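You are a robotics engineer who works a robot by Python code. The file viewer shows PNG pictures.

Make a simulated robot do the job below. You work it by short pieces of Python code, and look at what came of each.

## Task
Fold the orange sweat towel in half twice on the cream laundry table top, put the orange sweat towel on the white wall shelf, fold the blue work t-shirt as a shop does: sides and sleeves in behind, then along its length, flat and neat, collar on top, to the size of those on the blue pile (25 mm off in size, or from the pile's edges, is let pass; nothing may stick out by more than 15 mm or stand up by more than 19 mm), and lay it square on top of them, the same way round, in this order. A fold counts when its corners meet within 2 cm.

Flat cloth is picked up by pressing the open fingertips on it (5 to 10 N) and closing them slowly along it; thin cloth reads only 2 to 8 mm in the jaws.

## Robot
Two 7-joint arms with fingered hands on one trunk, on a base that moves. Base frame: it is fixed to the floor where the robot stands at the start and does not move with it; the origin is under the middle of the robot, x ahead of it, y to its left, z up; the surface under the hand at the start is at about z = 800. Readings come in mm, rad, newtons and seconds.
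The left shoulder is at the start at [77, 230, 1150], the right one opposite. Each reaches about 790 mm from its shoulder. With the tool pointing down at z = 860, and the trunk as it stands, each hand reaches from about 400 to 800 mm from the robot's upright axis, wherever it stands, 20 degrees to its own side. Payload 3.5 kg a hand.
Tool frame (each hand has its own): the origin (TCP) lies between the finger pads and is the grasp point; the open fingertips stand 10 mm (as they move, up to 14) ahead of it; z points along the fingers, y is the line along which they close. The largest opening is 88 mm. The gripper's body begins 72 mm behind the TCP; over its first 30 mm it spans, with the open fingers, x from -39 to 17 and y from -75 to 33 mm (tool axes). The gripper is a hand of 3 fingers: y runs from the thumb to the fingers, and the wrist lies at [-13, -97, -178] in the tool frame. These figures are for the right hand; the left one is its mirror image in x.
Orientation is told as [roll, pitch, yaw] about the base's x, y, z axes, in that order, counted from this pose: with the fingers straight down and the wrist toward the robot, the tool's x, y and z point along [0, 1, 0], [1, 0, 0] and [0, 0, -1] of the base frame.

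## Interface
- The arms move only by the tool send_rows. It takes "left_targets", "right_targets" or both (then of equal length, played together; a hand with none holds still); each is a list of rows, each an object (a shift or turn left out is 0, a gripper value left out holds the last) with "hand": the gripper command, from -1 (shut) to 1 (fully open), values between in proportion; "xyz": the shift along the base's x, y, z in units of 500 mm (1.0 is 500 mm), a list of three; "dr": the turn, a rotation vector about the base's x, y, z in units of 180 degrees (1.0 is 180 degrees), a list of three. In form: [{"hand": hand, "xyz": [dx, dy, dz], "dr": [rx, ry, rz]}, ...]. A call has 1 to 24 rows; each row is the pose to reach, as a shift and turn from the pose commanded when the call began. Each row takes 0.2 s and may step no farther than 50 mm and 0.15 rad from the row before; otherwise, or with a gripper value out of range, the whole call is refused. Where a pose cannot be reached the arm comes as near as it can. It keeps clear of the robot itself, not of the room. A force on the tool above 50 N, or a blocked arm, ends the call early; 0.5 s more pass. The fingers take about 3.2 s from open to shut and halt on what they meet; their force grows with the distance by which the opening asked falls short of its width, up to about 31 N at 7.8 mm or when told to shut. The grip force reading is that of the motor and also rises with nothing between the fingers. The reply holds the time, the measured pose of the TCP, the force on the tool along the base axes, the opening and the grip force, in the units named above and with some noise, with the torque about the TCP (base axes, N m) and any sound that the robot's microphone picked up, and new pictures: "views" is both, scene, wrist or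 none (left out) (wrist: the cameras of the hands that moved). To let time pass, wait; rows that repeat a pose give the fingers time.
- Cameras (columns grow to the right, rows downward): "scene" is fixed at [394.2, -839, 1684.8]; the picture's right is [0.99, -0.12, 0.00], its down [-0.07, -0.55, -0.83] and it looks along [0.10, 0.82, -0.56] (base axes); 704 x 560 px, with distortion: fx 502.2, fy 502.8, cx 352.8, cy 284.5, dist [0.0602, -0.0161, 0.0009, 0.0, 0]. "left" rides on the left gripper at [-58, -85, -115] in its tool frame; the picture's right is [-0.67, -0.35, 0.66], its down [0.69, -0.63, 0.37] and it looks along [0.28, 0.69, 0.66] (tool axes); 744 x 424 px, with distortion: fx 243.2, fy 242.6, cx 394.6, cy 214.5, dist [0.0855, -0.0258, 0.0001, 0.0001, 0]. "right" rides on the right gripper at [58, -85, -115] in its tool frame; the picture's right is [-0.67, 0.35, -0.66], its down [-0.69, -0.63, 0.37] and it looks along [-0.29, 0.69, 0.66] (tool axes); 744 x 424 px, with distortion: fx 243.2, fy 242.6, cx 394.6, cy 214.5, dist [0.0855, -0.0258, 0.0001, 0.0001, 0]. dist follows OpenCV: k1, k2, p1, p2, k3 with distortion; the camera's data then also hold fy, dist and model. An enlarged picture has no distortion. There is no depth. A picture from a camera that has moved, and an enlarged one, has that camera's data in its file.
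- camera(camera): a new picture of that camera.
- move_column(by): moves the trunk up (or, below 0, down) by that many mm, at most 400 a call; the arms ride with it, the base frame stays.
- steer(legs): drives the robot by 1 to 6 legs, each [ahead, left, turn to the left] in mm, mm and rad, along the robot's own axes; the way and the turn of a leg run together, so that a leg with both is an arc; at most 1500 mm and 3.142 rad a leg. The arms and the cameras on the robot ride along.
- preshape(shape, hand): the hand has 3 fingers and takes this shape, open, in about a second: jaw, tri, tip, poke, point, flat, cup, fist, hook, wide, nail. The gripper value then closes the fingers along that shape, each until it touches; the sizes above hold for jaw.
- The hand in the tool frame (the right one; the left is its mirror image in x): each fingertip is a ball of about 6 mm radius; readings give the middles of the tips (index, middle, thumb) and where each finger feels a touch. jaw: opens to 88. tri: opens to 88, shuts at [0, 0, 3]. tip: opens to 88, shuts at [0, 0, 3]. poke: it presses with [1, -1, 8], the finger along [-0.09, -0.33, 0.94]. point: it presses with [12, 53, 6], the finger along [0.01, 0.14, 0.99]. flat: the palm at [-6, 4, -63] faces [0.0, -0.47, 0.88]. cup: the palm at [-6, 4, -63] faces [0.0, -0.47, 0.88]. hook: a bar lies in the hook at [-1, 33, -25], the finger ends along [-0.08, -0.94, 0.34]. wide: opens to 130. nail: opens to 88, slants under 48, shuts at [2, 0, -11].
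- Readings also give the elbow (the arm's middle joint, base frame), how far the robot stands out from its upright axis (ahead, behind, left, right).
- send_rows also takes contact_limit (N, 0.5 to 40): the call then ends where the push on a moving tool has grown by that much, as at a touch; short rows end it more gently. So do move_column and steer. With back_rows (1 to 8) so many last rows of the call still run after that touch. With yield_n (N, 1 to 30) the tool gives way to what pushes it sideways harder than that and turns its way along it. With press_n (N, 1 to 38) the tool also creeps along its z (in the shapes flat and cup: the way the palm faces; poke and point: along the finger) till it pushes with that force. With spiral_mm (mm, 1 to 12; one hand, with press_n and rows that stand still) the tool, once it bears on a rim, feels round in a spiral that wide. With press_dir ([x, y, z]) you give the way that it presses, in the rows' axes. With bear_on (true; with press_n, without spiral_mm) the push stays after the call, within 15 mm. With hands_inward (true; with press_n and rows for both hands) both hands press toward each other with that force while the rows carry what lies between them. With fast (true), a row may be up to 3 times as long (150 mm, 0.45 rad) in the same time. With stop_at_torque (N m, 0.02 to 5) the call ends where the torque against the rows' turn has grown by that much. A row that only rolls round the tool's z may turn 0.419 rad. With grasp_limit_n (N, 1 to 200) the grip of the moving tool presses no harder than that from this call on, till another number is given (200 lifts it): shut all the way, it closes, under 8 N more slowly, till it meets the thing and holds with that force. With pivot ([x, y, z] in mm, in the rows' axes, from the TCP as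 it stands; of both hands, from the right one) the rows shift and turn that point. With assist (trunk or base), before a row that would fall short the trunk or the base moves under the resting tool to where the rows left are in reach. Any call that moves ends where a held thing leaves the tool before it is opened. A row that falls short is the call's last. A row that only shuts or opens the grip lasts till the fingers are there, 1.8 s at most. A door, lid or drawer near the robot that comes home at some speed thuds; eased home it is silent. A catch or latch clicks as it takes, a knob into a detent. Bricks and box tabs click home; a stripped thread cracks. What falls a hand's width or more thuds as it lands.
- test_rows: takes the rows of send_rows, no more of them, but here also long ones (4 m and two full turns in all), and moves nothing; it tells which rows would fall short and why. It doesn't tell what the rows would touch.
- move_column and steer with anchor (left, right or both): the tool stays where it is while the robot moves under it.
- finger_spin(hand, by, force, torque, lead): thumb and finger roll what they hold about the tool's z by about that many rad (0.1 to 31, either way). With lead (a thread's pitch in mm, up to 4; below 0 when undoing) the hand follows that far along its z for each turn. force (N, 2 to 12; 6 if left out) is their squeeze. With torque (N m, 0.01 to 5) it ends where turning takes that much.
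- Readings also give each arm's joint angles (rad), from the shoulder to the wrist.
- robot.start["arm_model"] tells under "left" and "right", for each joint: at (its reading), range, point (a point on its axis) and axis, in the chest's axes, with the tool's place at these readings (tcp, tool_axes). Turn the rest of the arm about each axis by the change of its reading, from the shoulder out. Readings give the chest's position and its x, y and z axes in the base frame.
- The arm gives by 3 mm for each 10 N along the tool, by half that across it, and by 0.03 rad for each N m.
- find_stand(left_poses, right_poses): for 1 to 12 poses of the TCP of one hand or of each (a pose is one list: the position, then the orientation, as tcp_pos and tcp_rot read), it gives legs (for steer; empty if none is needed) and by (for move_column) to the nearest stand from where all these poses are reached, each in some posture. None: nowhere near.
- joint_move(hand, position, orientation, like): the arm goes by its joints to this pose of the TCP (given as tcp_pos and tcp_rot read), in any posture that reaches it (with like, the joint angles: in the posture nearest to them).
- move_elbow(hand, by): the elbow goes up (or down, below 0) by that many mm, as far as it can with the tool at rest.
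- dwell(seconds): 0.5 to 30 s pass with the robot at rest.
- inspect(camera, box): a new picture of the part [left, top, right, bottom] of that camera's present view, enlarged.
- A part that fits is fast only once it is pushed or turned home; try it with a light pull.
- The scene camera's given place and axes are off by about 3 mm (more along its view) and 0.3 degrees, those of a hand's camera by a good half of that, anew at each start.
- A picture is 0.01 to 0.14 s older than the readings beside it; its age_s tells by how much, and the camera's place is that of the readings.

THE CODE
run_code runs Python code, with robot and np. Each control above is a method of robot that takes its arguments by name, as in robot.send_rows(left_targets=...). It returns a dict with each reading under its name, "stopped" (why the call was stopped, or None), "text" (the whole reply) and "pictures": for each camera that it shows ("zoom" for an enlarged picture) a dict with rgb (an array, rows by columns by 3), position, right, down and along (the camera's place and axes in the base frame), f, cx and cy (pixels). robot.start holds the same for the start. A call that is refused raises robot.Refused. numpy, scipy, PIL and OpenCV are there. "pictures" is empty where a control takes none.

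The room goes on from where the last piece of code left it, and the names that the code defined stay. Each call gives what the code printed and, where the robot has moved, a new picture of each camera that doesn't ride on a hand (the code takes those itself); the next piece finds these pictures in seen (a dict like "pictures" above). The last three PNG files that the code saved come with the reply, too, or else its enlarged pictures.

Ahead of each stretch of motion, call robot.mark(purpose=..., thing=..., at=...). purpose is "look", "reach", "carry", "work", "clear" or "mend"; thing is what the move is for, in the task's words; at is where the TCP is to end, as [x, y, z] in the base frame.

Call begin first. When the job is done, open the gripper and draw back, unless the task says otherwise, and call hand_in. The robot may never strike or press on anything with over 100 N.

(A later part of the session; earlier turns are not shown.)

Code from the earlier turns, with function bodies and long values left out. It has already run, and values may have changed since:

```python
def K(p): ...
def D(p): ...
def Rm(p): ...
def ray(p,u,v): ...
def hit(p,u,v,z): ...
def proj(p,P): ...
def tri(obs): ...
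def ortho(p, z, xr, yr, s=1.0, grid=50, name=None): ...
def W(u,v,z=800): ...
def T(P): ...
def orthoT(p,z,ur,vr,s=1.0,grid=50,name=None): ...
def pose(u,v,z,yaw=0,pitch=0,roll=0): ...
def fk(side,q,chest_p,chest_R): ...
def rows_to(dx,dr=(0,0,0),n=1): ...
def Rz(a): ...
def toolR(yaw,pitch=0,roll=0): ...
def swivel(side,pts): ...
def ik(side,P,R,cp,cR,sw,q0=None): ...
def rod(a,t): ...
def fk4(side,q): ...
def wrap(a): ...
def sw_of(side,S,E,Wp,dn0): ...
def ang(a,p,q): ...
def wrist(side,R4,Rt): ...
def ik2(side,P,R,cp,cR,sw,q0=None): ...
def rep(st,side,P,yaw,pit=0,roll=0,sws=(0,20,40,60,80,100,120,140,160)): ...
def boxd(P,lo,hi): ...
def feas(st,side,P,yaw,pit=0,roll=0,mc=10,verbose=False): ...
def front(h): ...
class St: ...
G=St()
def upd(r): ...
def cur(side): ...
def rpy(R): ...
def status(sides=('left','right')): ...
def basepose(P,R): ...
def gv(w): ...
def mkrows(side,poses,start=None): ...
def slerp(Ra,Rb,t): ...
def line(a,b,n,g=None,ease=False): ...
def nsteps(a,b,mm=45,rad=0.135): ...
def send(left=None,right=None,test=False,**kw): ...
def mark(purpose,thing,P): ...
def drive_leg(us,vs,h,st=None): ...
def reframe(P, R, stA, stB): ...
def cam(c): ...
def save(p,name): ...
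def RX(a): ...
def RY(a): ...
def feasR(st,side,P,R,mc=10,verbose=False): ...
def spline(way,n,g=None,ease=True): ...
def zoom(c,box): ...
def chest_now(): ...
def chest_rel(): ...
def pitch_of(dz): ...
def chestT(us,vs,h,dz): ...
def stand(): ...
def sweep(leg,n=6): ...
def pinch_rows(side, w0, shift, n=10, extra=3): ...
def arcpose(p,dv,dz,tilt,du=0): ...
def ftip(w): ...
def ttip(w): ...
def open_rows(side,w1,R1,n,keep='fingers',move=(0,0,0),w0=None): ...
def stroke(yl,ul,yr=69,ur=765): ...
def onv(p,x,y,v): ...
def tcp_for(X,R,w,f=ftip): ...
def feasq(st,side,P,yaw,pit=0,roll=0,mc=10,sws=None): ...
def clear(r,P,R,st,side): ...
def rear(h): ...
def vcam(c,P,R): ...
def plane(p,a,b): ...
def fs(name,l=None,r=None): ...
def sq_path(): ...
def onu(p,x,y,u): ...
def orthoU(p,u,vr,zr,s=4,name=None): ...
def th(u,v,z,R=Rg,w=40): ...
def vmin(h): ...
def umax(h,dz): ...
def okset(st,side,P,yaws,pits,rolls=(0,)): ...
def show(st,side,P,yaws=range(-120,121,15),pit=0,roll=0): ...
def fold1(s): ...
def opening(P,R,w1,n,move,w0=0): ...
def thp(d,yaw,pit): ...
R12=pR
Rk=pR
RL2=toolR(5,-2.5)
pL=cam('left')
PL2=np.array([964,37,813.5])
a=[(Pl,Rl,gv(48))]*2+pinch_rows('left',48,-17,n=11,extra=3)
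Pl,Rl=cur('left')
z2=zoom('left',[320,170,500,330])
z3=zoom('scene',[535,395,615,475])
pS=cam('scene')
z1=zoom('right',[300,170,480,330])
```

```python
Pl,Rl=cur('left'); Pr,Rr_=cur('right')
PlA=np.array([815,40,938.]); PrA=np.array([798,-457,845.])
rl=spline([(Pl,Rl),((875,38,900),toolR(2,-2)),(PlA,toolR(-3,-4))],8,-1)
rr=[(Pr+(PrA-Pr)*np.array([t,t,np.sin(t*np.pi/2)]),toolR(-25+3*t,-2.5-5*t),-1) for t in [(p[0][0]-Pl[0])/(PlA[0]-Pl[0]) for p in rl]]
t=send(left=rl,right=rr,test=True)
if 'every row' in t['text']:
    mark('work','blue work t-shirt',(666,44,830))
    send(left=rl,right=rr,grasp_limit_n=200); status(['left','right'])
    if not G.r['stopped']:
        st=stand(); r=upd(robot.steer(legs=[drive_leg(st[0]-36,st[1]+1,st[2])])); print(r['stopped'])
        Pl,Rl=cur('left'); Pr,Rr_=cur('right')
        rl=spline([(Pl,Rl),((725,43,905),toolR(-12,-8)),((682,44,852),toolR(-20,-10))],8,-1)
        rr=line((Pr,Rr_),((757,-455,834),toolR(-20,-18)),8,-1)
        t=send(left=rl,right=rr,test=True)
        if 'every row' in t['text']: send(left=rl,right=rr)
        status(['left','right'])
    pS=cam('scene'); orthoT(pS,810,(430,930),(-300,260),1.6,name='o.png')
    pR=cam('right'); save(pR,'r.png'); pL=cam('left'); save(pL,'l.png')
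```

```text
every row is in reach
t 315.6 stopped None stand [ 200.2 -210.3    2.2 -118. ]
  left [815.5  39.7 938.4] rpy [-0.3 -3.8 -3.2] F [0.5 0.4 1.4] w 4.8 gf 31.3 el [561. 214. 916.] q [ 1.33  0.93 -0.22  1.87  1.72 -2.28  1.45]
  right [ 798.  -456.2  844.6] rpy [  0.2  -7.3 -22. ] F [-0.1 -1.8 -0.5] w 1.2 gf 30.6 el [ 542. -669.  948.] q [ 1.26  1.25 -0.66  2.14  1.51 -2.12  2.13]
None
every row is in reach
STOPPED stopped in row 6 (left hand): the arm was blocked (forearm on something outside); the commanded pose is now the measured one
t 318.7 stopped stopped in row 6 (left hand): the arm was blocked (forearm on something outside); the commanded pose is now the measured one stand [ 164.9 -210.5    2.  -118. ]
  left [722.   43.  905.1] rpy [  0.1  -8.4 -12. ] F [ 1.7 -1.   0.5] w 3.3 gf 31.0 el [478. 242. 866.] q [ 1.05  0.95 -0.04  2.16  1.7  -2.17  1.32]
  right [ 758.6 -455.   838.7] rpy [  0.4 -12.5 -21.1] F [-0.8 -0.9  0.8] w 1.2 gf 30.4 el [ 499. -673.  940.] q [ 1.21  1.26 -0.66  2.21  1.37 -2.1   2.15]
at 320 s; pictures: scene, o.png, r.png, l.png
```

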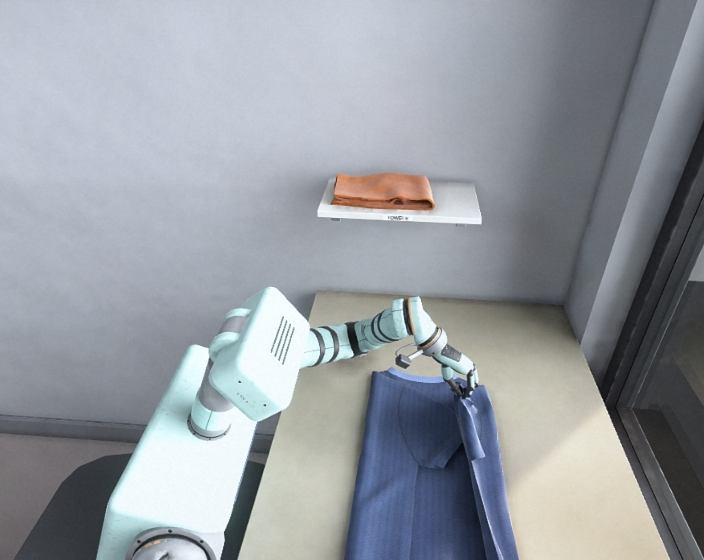

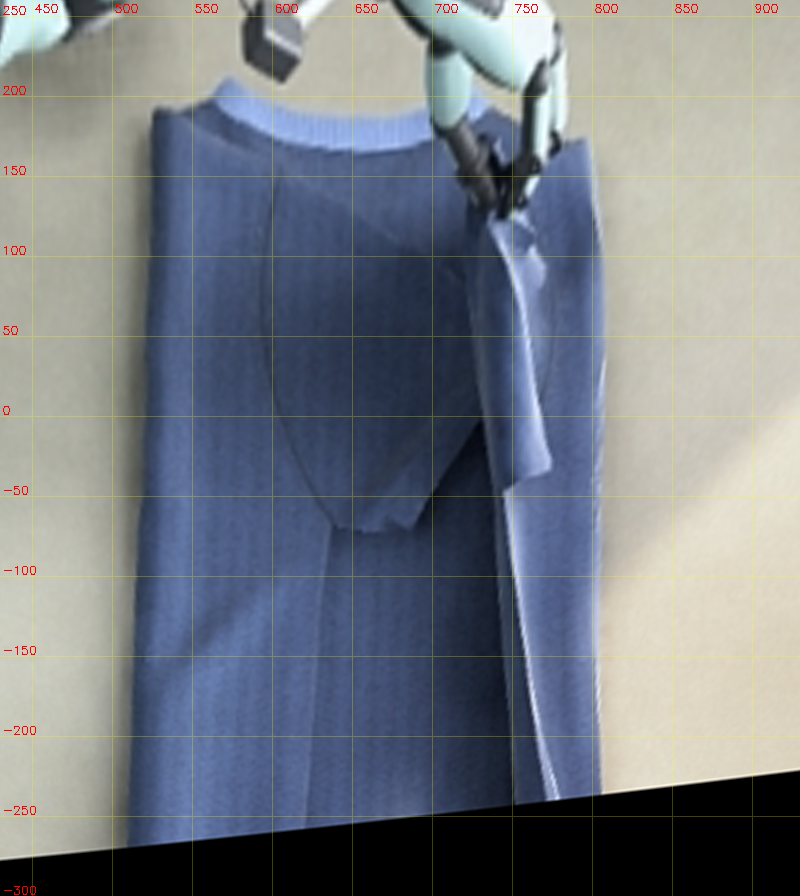

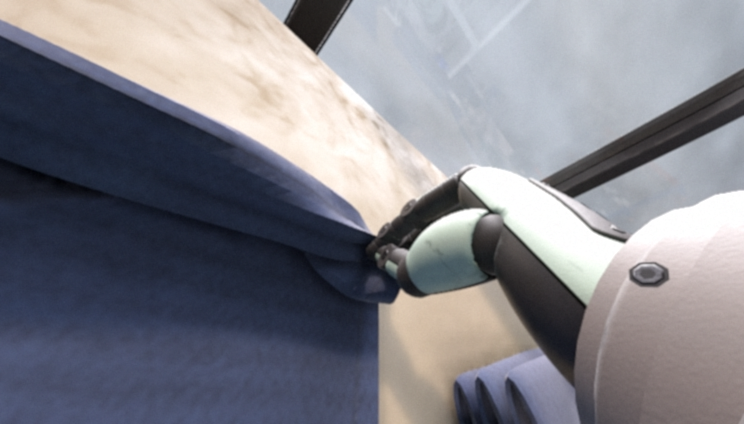

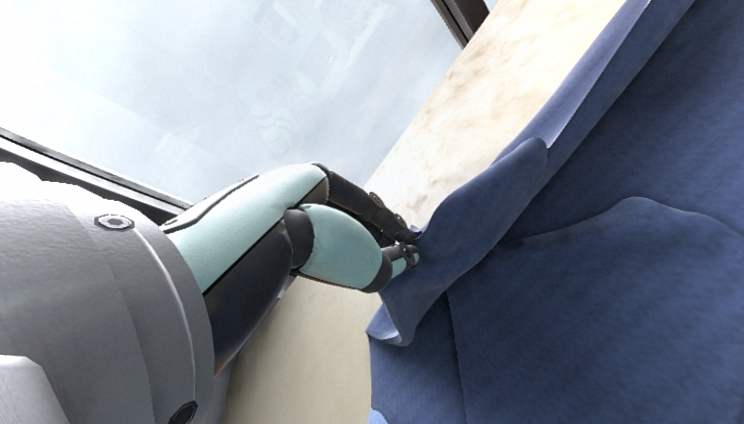

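```python
print(G.r['text'][:600])
mark('mend','blue work t-shirt',cur('left')[0])
r=upd(robot.move_elbow(hand='left',by=150)); print(r['stopped']); status(['left','right'])
pR=cam('right'); orthoT(pR,806,(640,880),(-540,-300),3,name='o.png')
```

```text
time_s: 318.7
left_tcp_pos: [713.2, -120.5, 905.1]
left_tcp_rot: [0.002, -0.147, -0.436]
left_force: [1.4, -1.4, 0.5]
left_torque: [0.14, 0.01, 0.08]
left_grip_width: 3.3
left_gripper_force: 31.0
left_shape: jaw
left_fingertips: [[-5.7, 11.4, 4.4], [8.3, 5.5, 1.8], [-3.4, -0.9, 0.1]]
left_joint angles: [1.051, 0.951, -0.035, 2.164, 1.7, -2.171, 1.321]
left_elbow: [520.0, 128.0, 866.0]
right_tcp_pos: [636.8, -614.0, 838.7]
right_tcp_rot: [0.007, -0.218, -0.595]
right_force: [-1.0, -0.7, 0.8]
right_torque: [0.07, 0.06, 0.01]
right_grip_width: 1.2
right_gripper_force: 30.4
right_shape: jaw
right_
None
t 320.9 stopped None stand [ 165.  -210.5    2.  -118. ]
  left [722.2  43.5 905.4] rpy [  0.1  -8.4 -12. ] F [1.5 0.  0. ] w 3.3 gf 31.3 el [ 425.  302. 1019.] q [ 1.38  1.53 -0.7   2.18  1.6  -1.39  1.26]
  right [ 758.8 -454.7  839.8] rpy [  0.3 -12.6 -21.1] F [0.1 0.  0.5] w 1.2 gf 30.5 el [ 499. -672.  942.] q [ 1.2   1.26 -0.67  2.2   1.36 -2.09  2.14]
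at 321 s; pictures: scene, o.png
```

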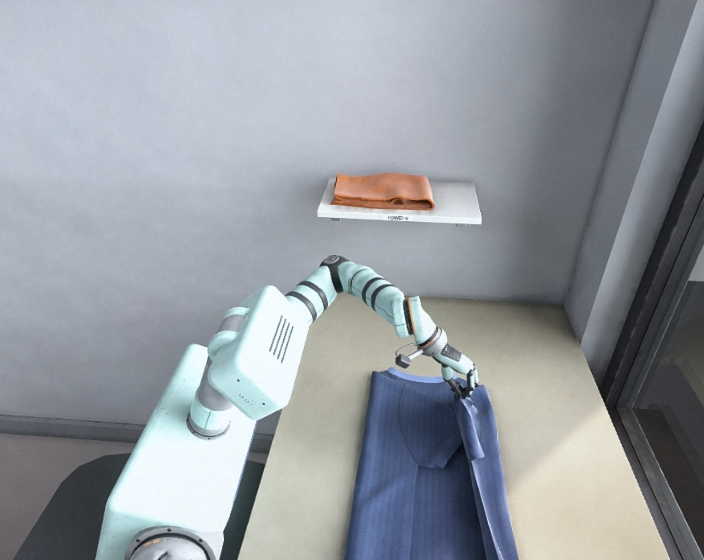

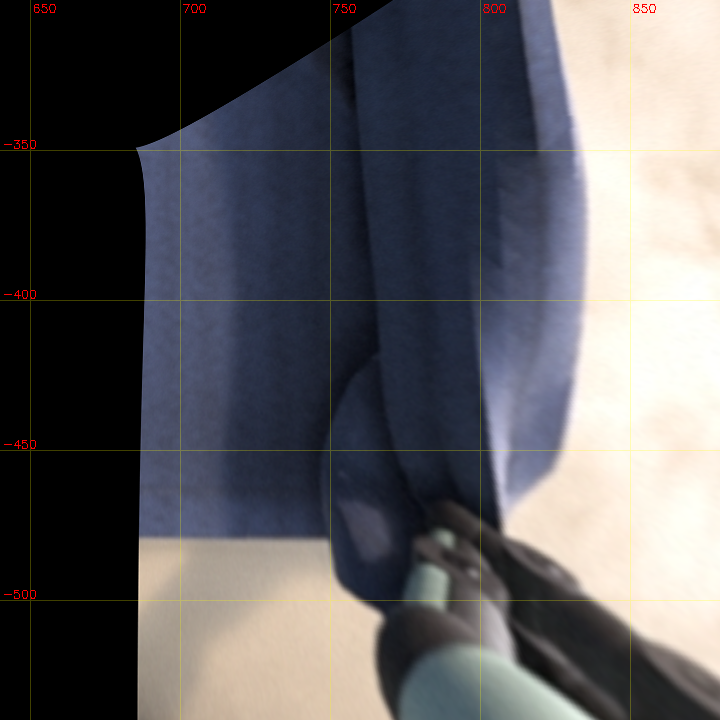

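```python
Pl,Rl=cur('left'); Pr,Rr_=cur('right')
rl=spline([(Pl,Rl),((695,45,878),toolR(-16,-9)),((676,47,848),toolR(-20,-10))],6,-1)
rr=line((Pr,Rr_),((746,-457,834),toolR(-20,-16)),6,-1)
t=send(left=rl,right=rr,test=True)
if 'every row' in t['text']:
    mark('work','blue work t-shirt',rl[-1][0])
    send(left=rl,right=rr); status(['left','right'])
    pS=cam('scene'); orthoT(pS,810,(430,930),(-300,260),1.6,name='o.png')
    pR=cam('right'); save(pR,'r.png'); z2=zoom('scene',[380,350,540,560]); save(z2,'z2.png')
```

```text
every row is in reach
t 323.3 stopped None stand [ 165.  -210.5    2.  -118. ]
  left [675.8  46.8 848.2] rpy [ -0.2 -10.2 -20.2] F [0.  0.8 1.8] w 3.3 gf 31.2 el [ 370.  321. 1029.] q [ 1.08  1.71 -0.65  2.36  1.38 -1.    1.13]
  right [ 745.9 -457.4  834. ] rpy [ -0.1 -16.1 -20. ] F [ 0.7 -2.2 -0.6] w 1.2 gf 31.1 el [ 488. -681.  939.] q [ 1.15  1.28 -0.67  2.29  1.27 -2.08  2.17]
at 324 s; pictures: scene, o.png, r.png, z2.png
```

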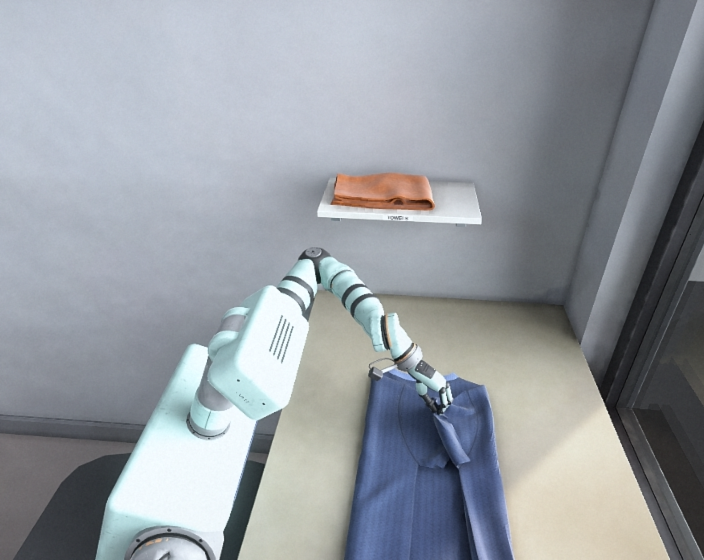

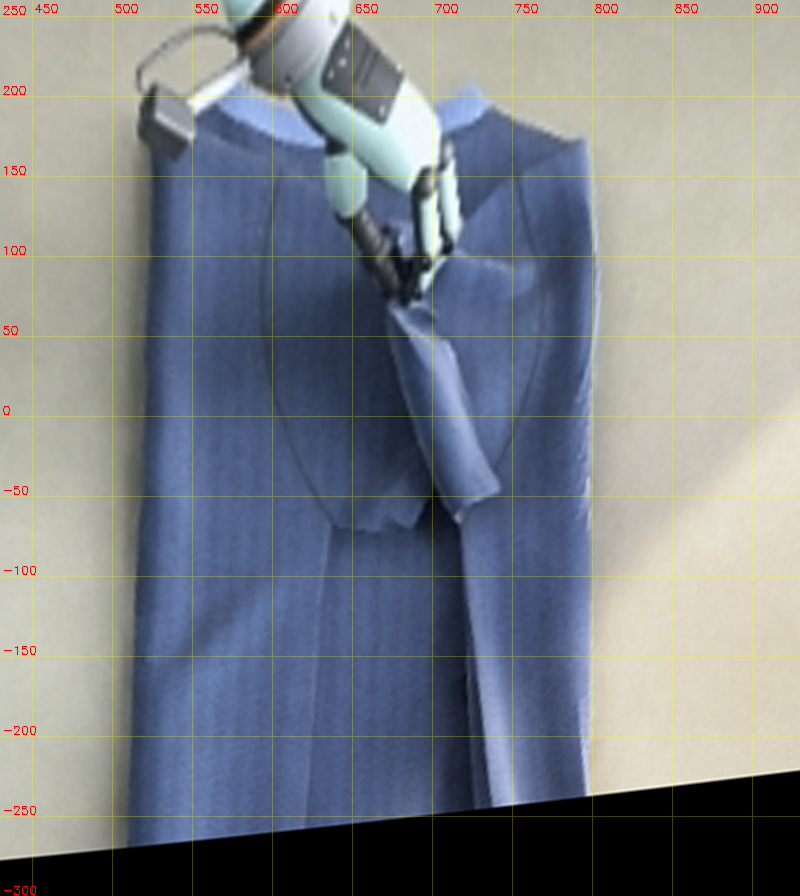

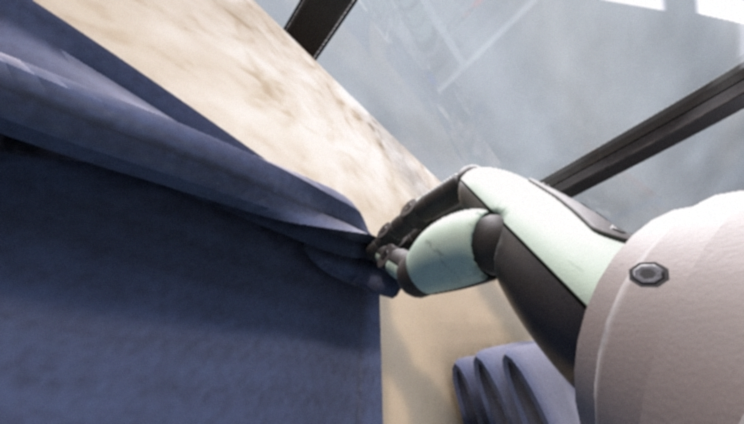

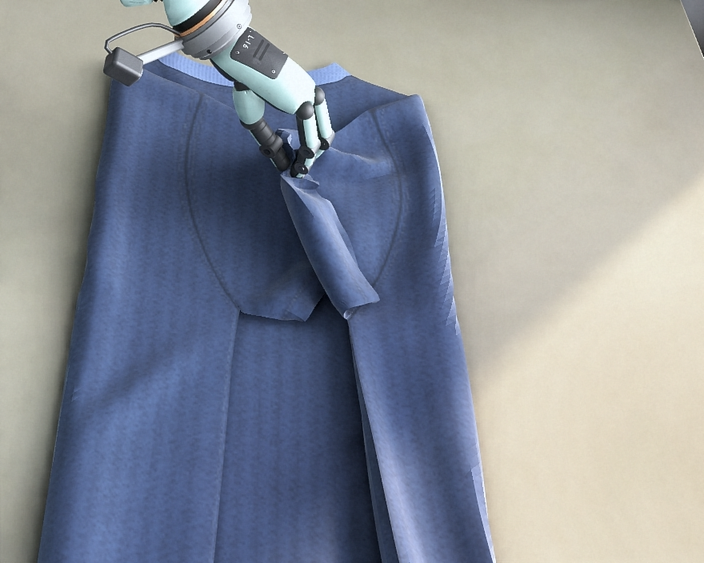

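```python
orthoT(pR,806,(640,880),(-540,-240),2.5,name='o.png')
pL=cam('left'); save(pL,'l.png'); print(proj(pL,np.array([W(776,-480,806),W(500,-475,806)])))
z1=zoom('right',[280,170,440,340]); save(z1,'z1.png')
```

```text
[[-10000. -10000.]
 [-10000. -10000.]]
at 324 s; pictures: o.png, l.png, z1.png
```

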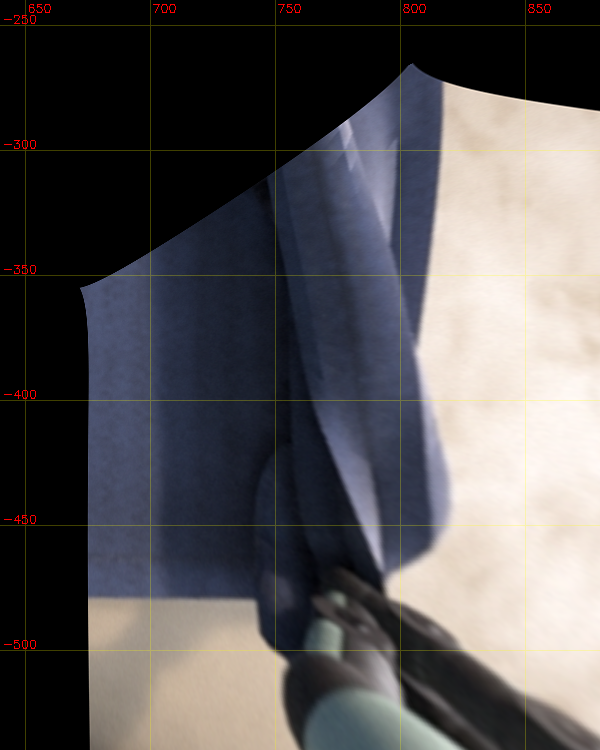

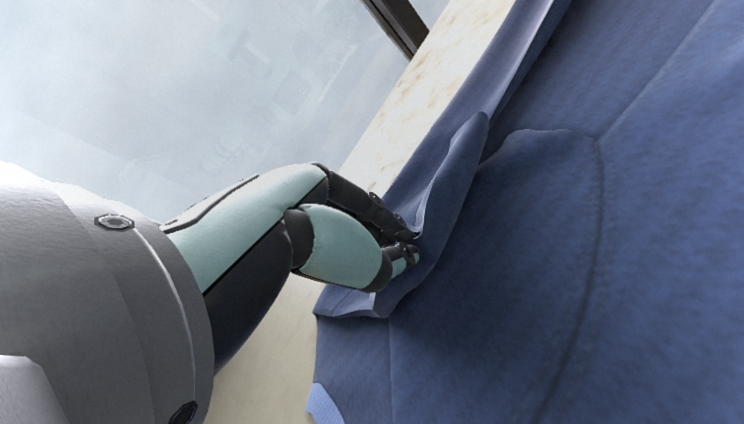

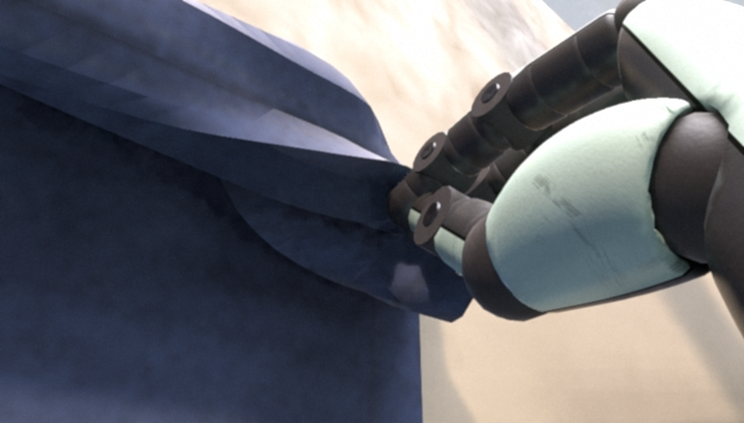

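```python
Pl,Rl=cur('left'); Pr,Rr_=cur('right')
a=line((Pl,Rl),((669,46,837),toolR(-20,-4)),4,-1); b=line((Pr,Rr_),((724,-458,829),toolR(-18,-6)),4,-1)
def openF(P,R0,R1,w1,n,move,w0=0):
    X=P+R0@ftip(w0); out=[]
    for i in range(1,n+1):
        t=i/n; w=w0+(w1-w0)*t; Rt=slerp(R0,R1,t); out.append((X+np.array(move)*t-Rt@ftip(w),Rt,gv(w)))
    return out
a+=openF(a[-1][0],a[-1][1],toolR(-20,6),28,6,(-2,0,-1)); b+=openF(b[-1][0],b[-1][1],toolR(-16,4),28,6,(-2,0,-1))
a+=[a[-1]]; b+=[b[-1]]
t=send(left=a,right=b,test=True)
if 'every row' in t['text']:
    send(left=a,right=b); status(['left','right'])
    pS=cam('scene'); orthoT(pS,810,(430,930),(-300,260),1.6,name='o.png')
    pR=cam('right'); save(pR,'r.png'); pL=cam('left'); save(pL,'l.png')
```

```text
every row is in reach
t 326.0 stopped None stand [ 164.9 -210.5    2.  -118. ]
  left [654.8  50.6 837.8] rpy [  0.3   5.9 -19.7] F [-0.3  1.5  0.3] w 25.5 gf 0.0 el [ 401.  312. 1020.] q [ 1.26  1.61 -0.74  2.28  1.76 -1.37  1.11]
  right [ 709.4 -453.6  829.6] rpy [ -0.1   4.  -16. ] F [ 0.8 -2.3 -0.1] w 27.0 gf 0.0 el [ 481. -688.  964.] q [ 1.2   1.36 -0.62  2.22  1.71 -2.02  2.04]
at 326 s; pictures: scene, o.png, r.png, l.png
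```

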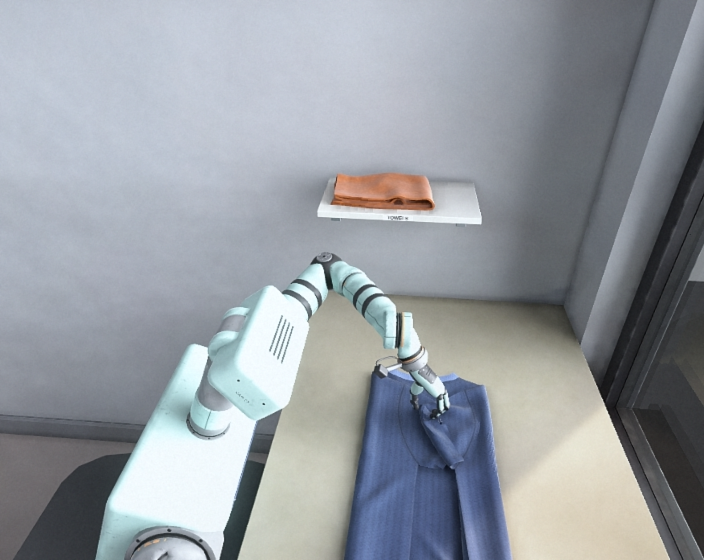

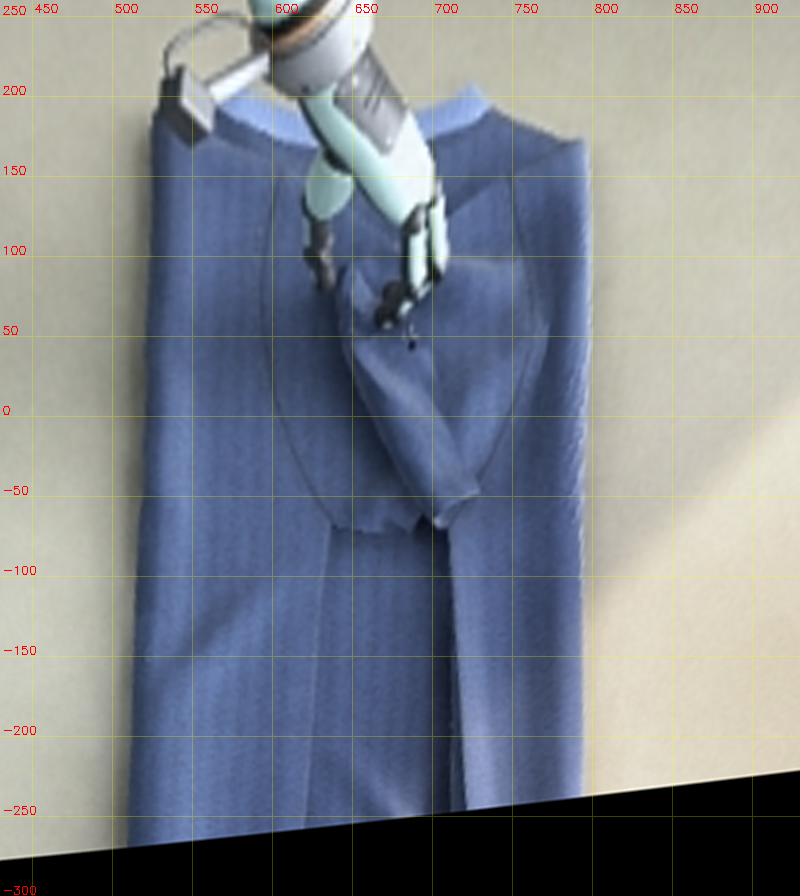

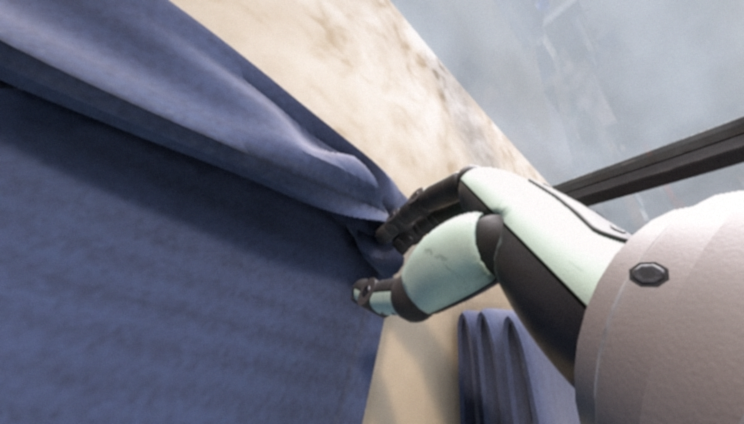

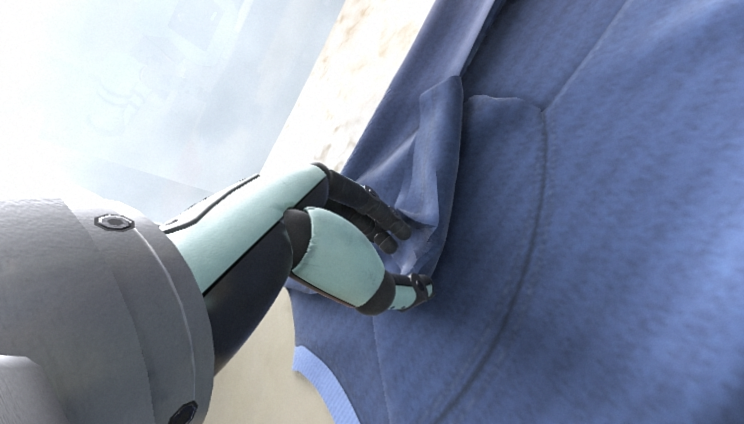

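```python
z2=zoom('scene',[405,390,495,475]); save(z2,'z2.png')
z1=zoom('right',[270,120,440,310]); save(z1,'z1.png')
z3=zoom('left',[330,60,520,330]); save(z3,'z3.png')
for s in('left','right'):
    P,R=cur(s); print([np.round(P+R@np.array(x),1) for x in G.last[s+'_fingertips']])
```

```text
[array([671.4,  39.7, 832.3]), array([676.7,  53.1, 831.4]), array([636.4,  58.7, 837.2])]
[array([ 729.9, -454.2,  825.5]), array([ 725.3, -468. ,  825.4]), array([ 689.2, -448. ,  827.9])]
at 326 s; pictures: z2.png, z1.png, z3.png
```

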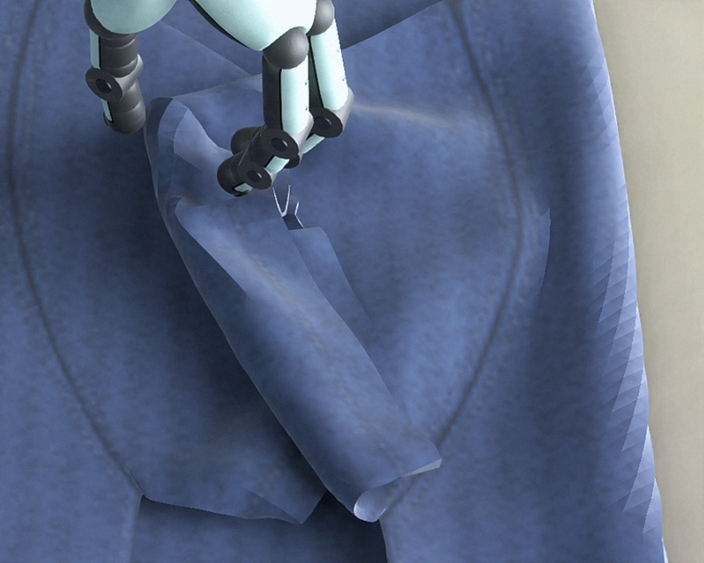

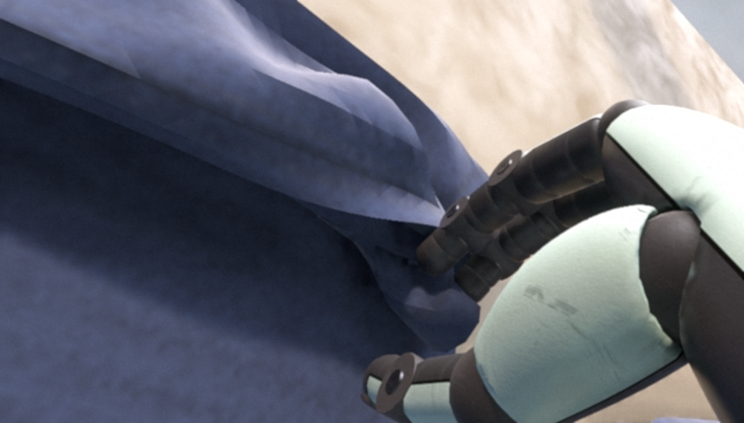

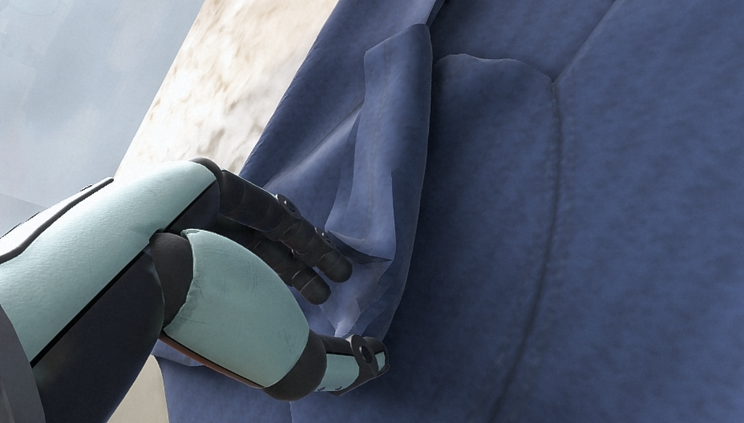

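```python
Pl,Rl=cur('left'); Pr,Rr_=cur('right')
def fp(u,v,z,yaw,pit,w=28): R=toolR(yaw,pit); return (tcp_for((u,v,z),R,w),R)
a=spline([(Pl,Rl),fp(640,43,829,-20,14),fp(608,40,828,-20,22),fp(588,38,837,-22,26),fp(590,45,900,-25,24)],14,gv(28),ease=False)
b=spline([(Pr,Rr_),fp(705,-461,822,-15,10),fp(685,-461,822,-14,15),fp(670,-461,830,-12,18),fp(680,-455,895,-5,16)],14,gv(28),ease=False)
t=send(left=a,right=b,test=True)
if 'every row' in t['text']:
    mark('work','blue work t-shirt',a[-1][0])
    send(left=a,right=b); status(['left','right'])
    pS=cam('scene'); orthoT(pS,810,(430,930),(-300,260),1.6,name='o.png')
    pR=cam('right'); save(pR,'r.png'); pL=cam('left'); save(pL,'l.png')
```

```text
every row is in reach
t 329.4 stopped None stand [ 165.  -210.5    2.  -118. ]
  left [573.7  52.4 911.5] rpy [ -0.2  24.1 -25.2] F [0.4 2.2 2. ] w 25.8 gf 0.0 el [ 402.  304. 1060.] q [ 1.61  1.66 -0.78  2.29  2.45 -1.87  1.22]
  right [ 661.4 -454.2  903.8] rpy [ 0.  16.  -4.9] F [ 0.2 -2.9  0.3] w 27.6 gf 0.1 el [ 467. -696. 1017.] q [ 1.38  1.5  -0.55  2.17  2.24 -2.11  1.86]
at 329 s; pictures: scene, o.png, r.png, l.png
```

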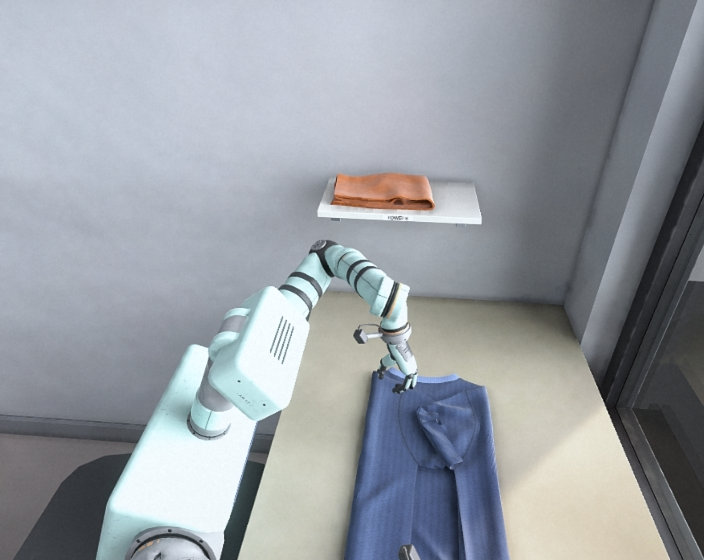

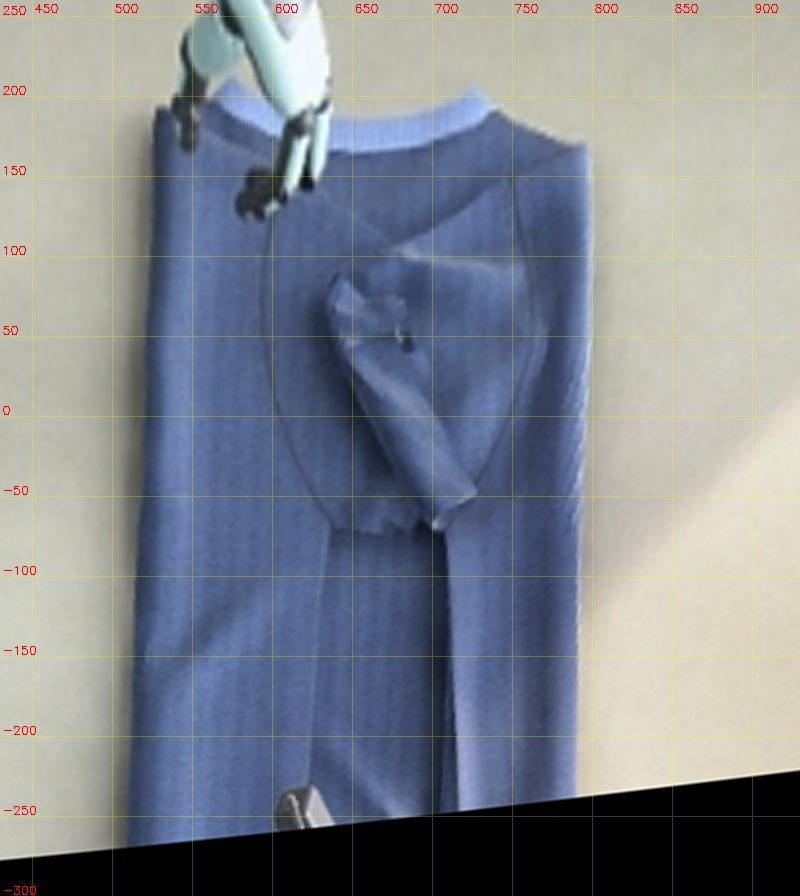

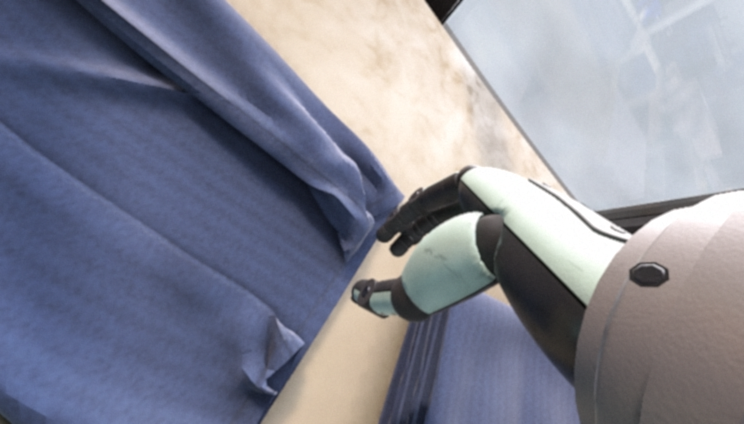

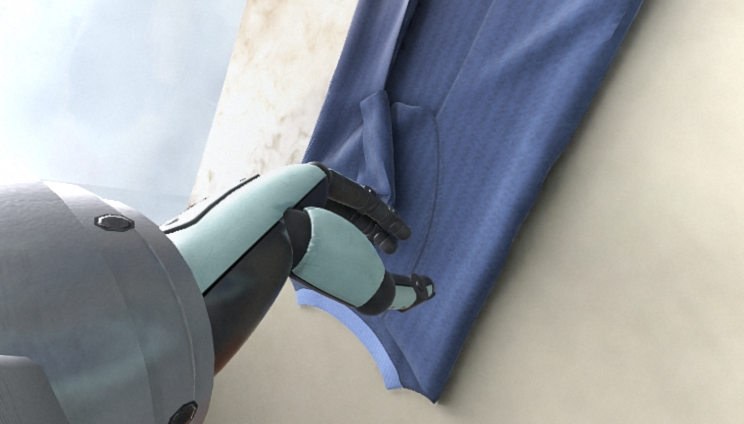

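```python
z2=zoom('scene',[400,385,500,480]); save(z2,'z2.png')
z1=zoom('right',[200,90,430,290]); save(z1,'z1.png')
orthoT(pR,810,(470,850),(-520,-120),2.2,name='o.png')
```

```text
at 329 s; pictures: z2.png, z1.png, o.png
```

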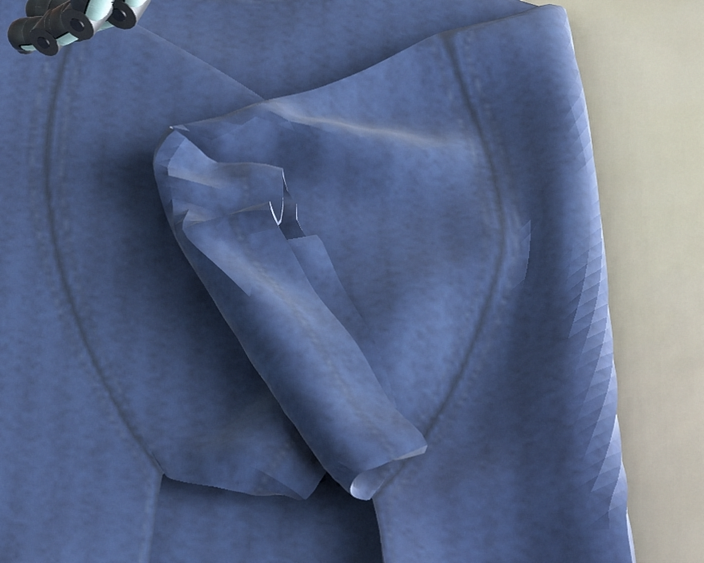

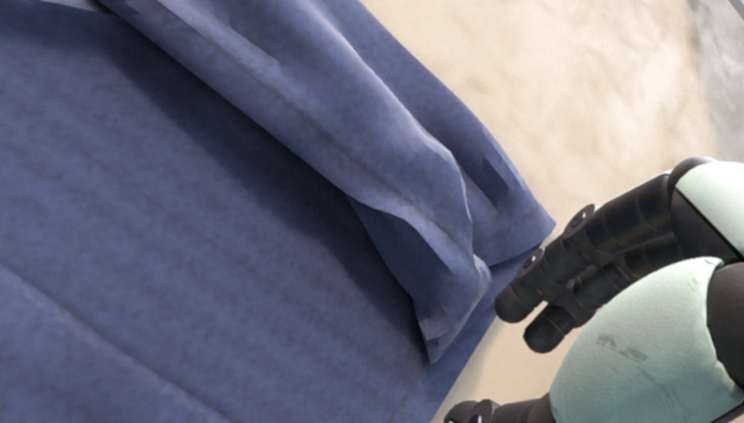

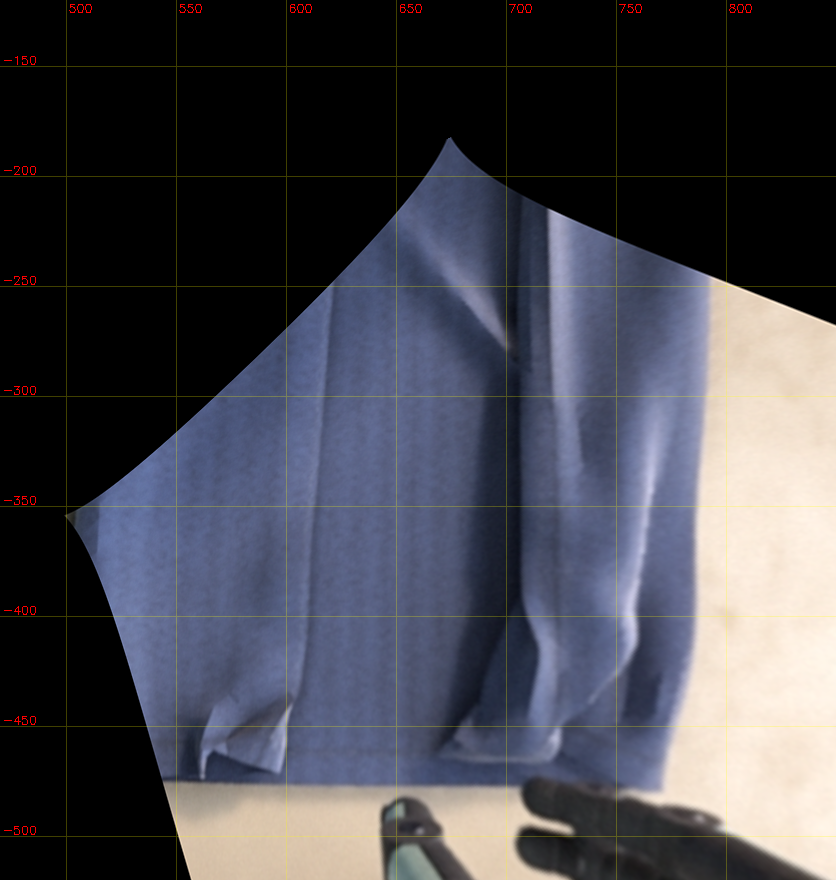

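```python
z3=zoom('left',[320,60,460,230]); save(z3,'z3.png')
z4=zoom('scene',[400,460,530,560]); save(z4,'z4.png')
z5=zoom('right',[50,0,300,170]); save(z5,'z5.png')
```

```text
at 329 s; pictures: z3.png, z4.png, z5.png
```

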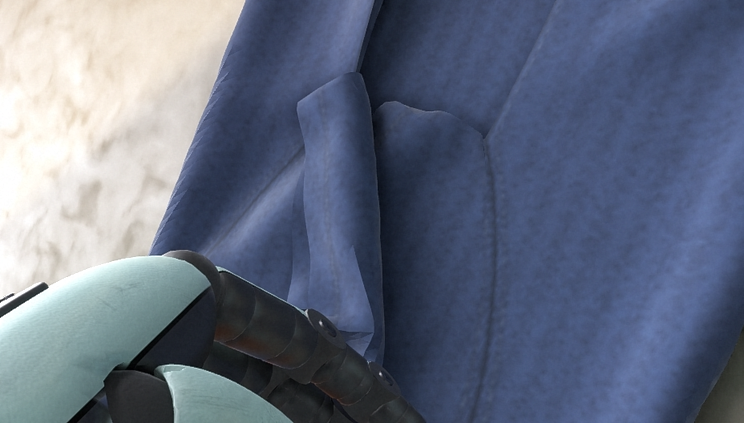

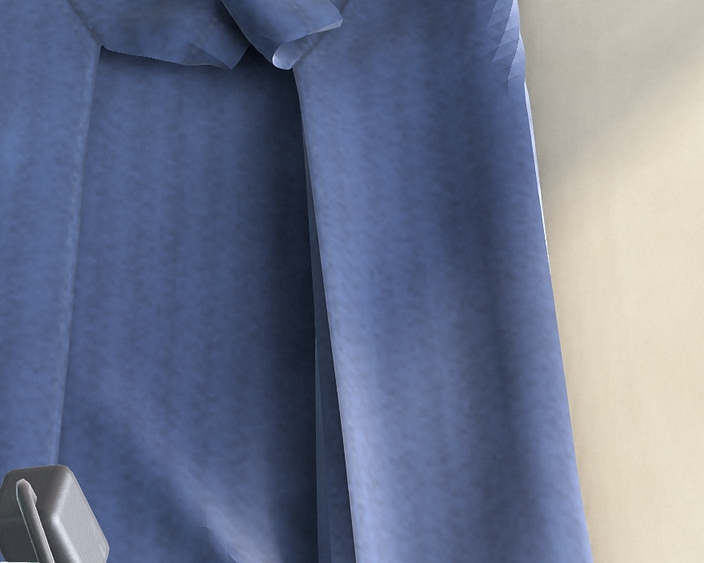

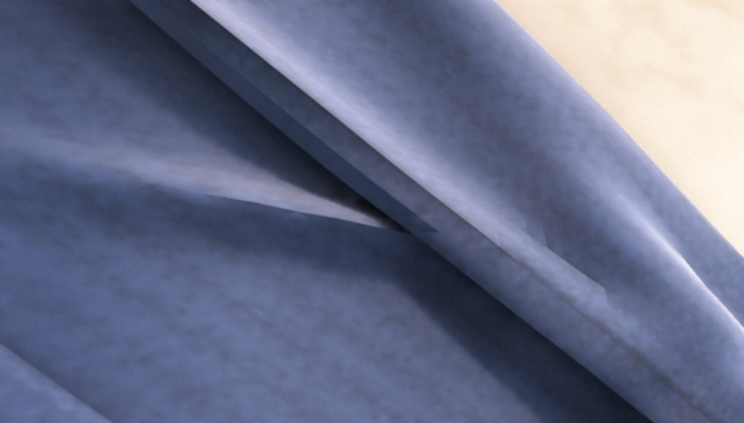

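```python
for nm,a,b in (('C far',(426,448),(298,103)),('loop end',(362,497),(358,75)),('near C',(308,498),(385,103)),('near armpit',(163,473),(487,138)),('inner edge',(320,236),(290,297)),('crease',(250,295),(352,247)),('crease2',(186,218),(372,334)),('seam',(430,425),(302,148))):
    r=tri([(z2,*a),(z3,*b)]); print(nm,np.round(T(r[0]),1),r[1])
for nm,a,b in (('kink corner',(213,404),(303,343)),('kink apex',(196,373),(273,318))):
    r=tri([(Rk,*a),(pR,*b)]); print(nm,np.round(T(r[0]),1),r[1])
r=tri([(R12,294,352),(pR,303,343)]); print(np.round(T(r[0]),1),r[1])
r=tri([(R12,256,393),(pR,276,393)]); print(np.round(T(r[0]),1),r[1])
z6=zoom('right',[220,300,320,410]); save(z6,'z6.png')
```

```text
C far [725.3 -62.6 828.3] [0.8, 0.8]
loop end [703.  -81.3 823.6] [0.2, 0.2]
near C [688.  -75.5 814.9] [2.3, 2.3]
near armpit [638.1 -70.1 812.2] [0.2, 0.2]
inner edge [692.3  21.3 830.7] [1.1, 1.1]
crease [667.5  -8.4 833. ] [0.6, 0.6]
crease2 [644.4  22.4 834. ] [0.6, 0.6]
seam [727.5 -45.8 816.3] [1.6, 1.6]
kink corner [ 592.7 -475.7  784.4] [3.6, 3.6]
kink apex [ 599.1 -442.3  783. ] [1.5, 1.5]
[ 595.  -472.7  798.4] [1.6, 1.6]
[ 560.1 -472.6  804.1] [2.9, 2.9]
at 329 s; pictures: z6.png
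```

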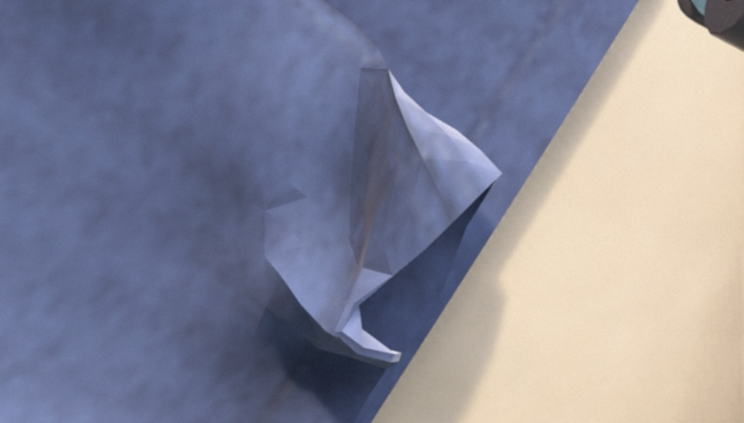

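```python
Pl,Rl=cur('left'); Rp=toolR(-60,0)
P0=np.array([724,10,831.]); 
a=spline([(Pl,Rl),((690,22,885),toolR(-50,6)),(P0+np.array([2,0,22]),Rp),(P0,Rp)],11,gv(68))
t=send(left=a,test=True)
if 'every row' in t['text']:
    mark('mend','blue work t-shirt',P0)
    send(left=a); status(['left'])
    P,R=cur('left'); print([np.round(P+R@np.array(x),1) for x in G.last['left_fingertips']])
    z2=zoom('scene',[400,375,500,480]); save(z2,'z2.png'); pL=cam('left'); save(pL,'l.png')
```

```text
every row is in reach
t 332.0 stopped None stand [ 164.9 -210.5    2.  -118. ]
  left [724.3   9.8 831. ] rpy [  0.1   0.1 -60. ] F [-0.6  0.9  1.7] w 69.9 gf 0.1 el [467. 276. 939.] q [ 1.2   1.24 -0.56  1.86  2.05 -1.44  0.15]
[array([739.2, -25.9, 826.8]), array([752.4, -20.5, 827.1]), array([703.4,  46. , 827.4])]
at 332 s; pictures: scene, z2.png, l.png
```

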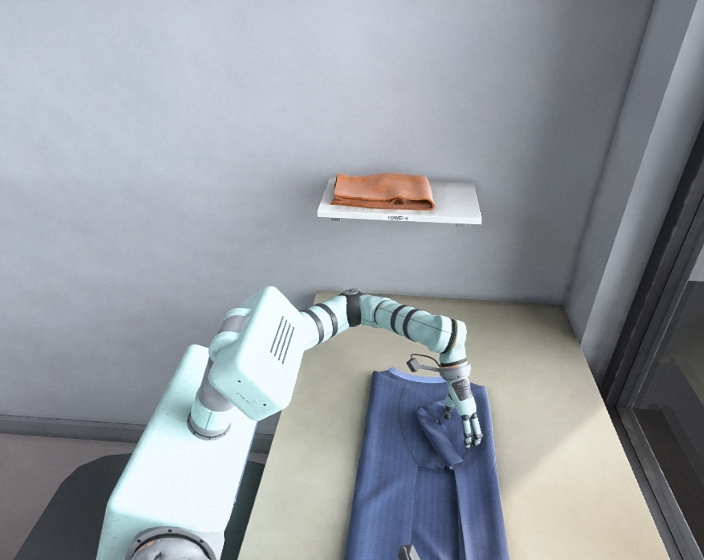

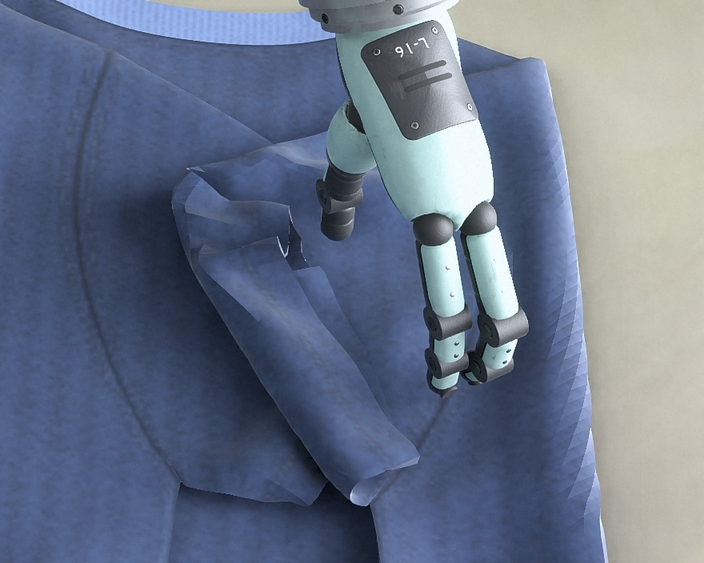

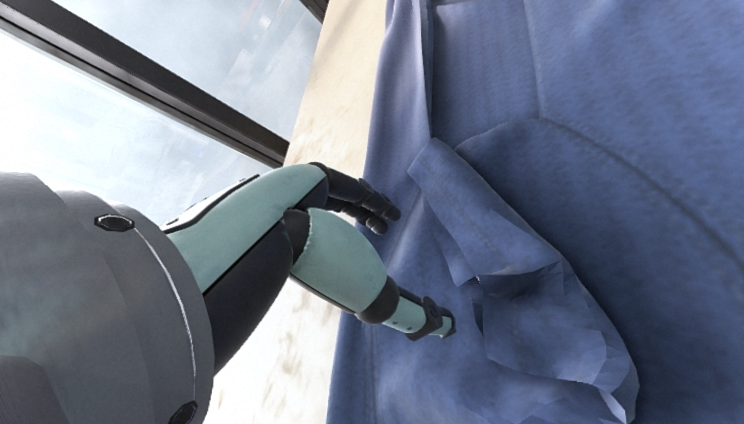

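```python
upd(robot.move_elbow(hand='left',by=70))
Pl,Rl=cur('left')
a=line((Pl,Rl),((668,-4,830),toolR(-60,0)),8,gv(68))
t=send(left=a,test=True)
if 'every row' in t['text']:
    send(left=a); status(['left'])
    z2=zoom('scene',[390,375,500,480]); save(z2,'z2.png'); pL=cam('left'); save(pL,'l.png')
```

```text
every row is in reach
t 335.2 stopped None stand [ 165.  -210.5    2.  -118. ]
  left [667.4  -4.4 830.2] rpy [  0.1   0.1 -59.9] F [0.6 1.  1.6] w 69.9 gf 0.1 el [ 433.  298. 1019.] q [ 1.47  1.52 -1.    2.13  2.04 -1.04  0.14]
at 335 s; pictures: scene, z2.png, l.png
```

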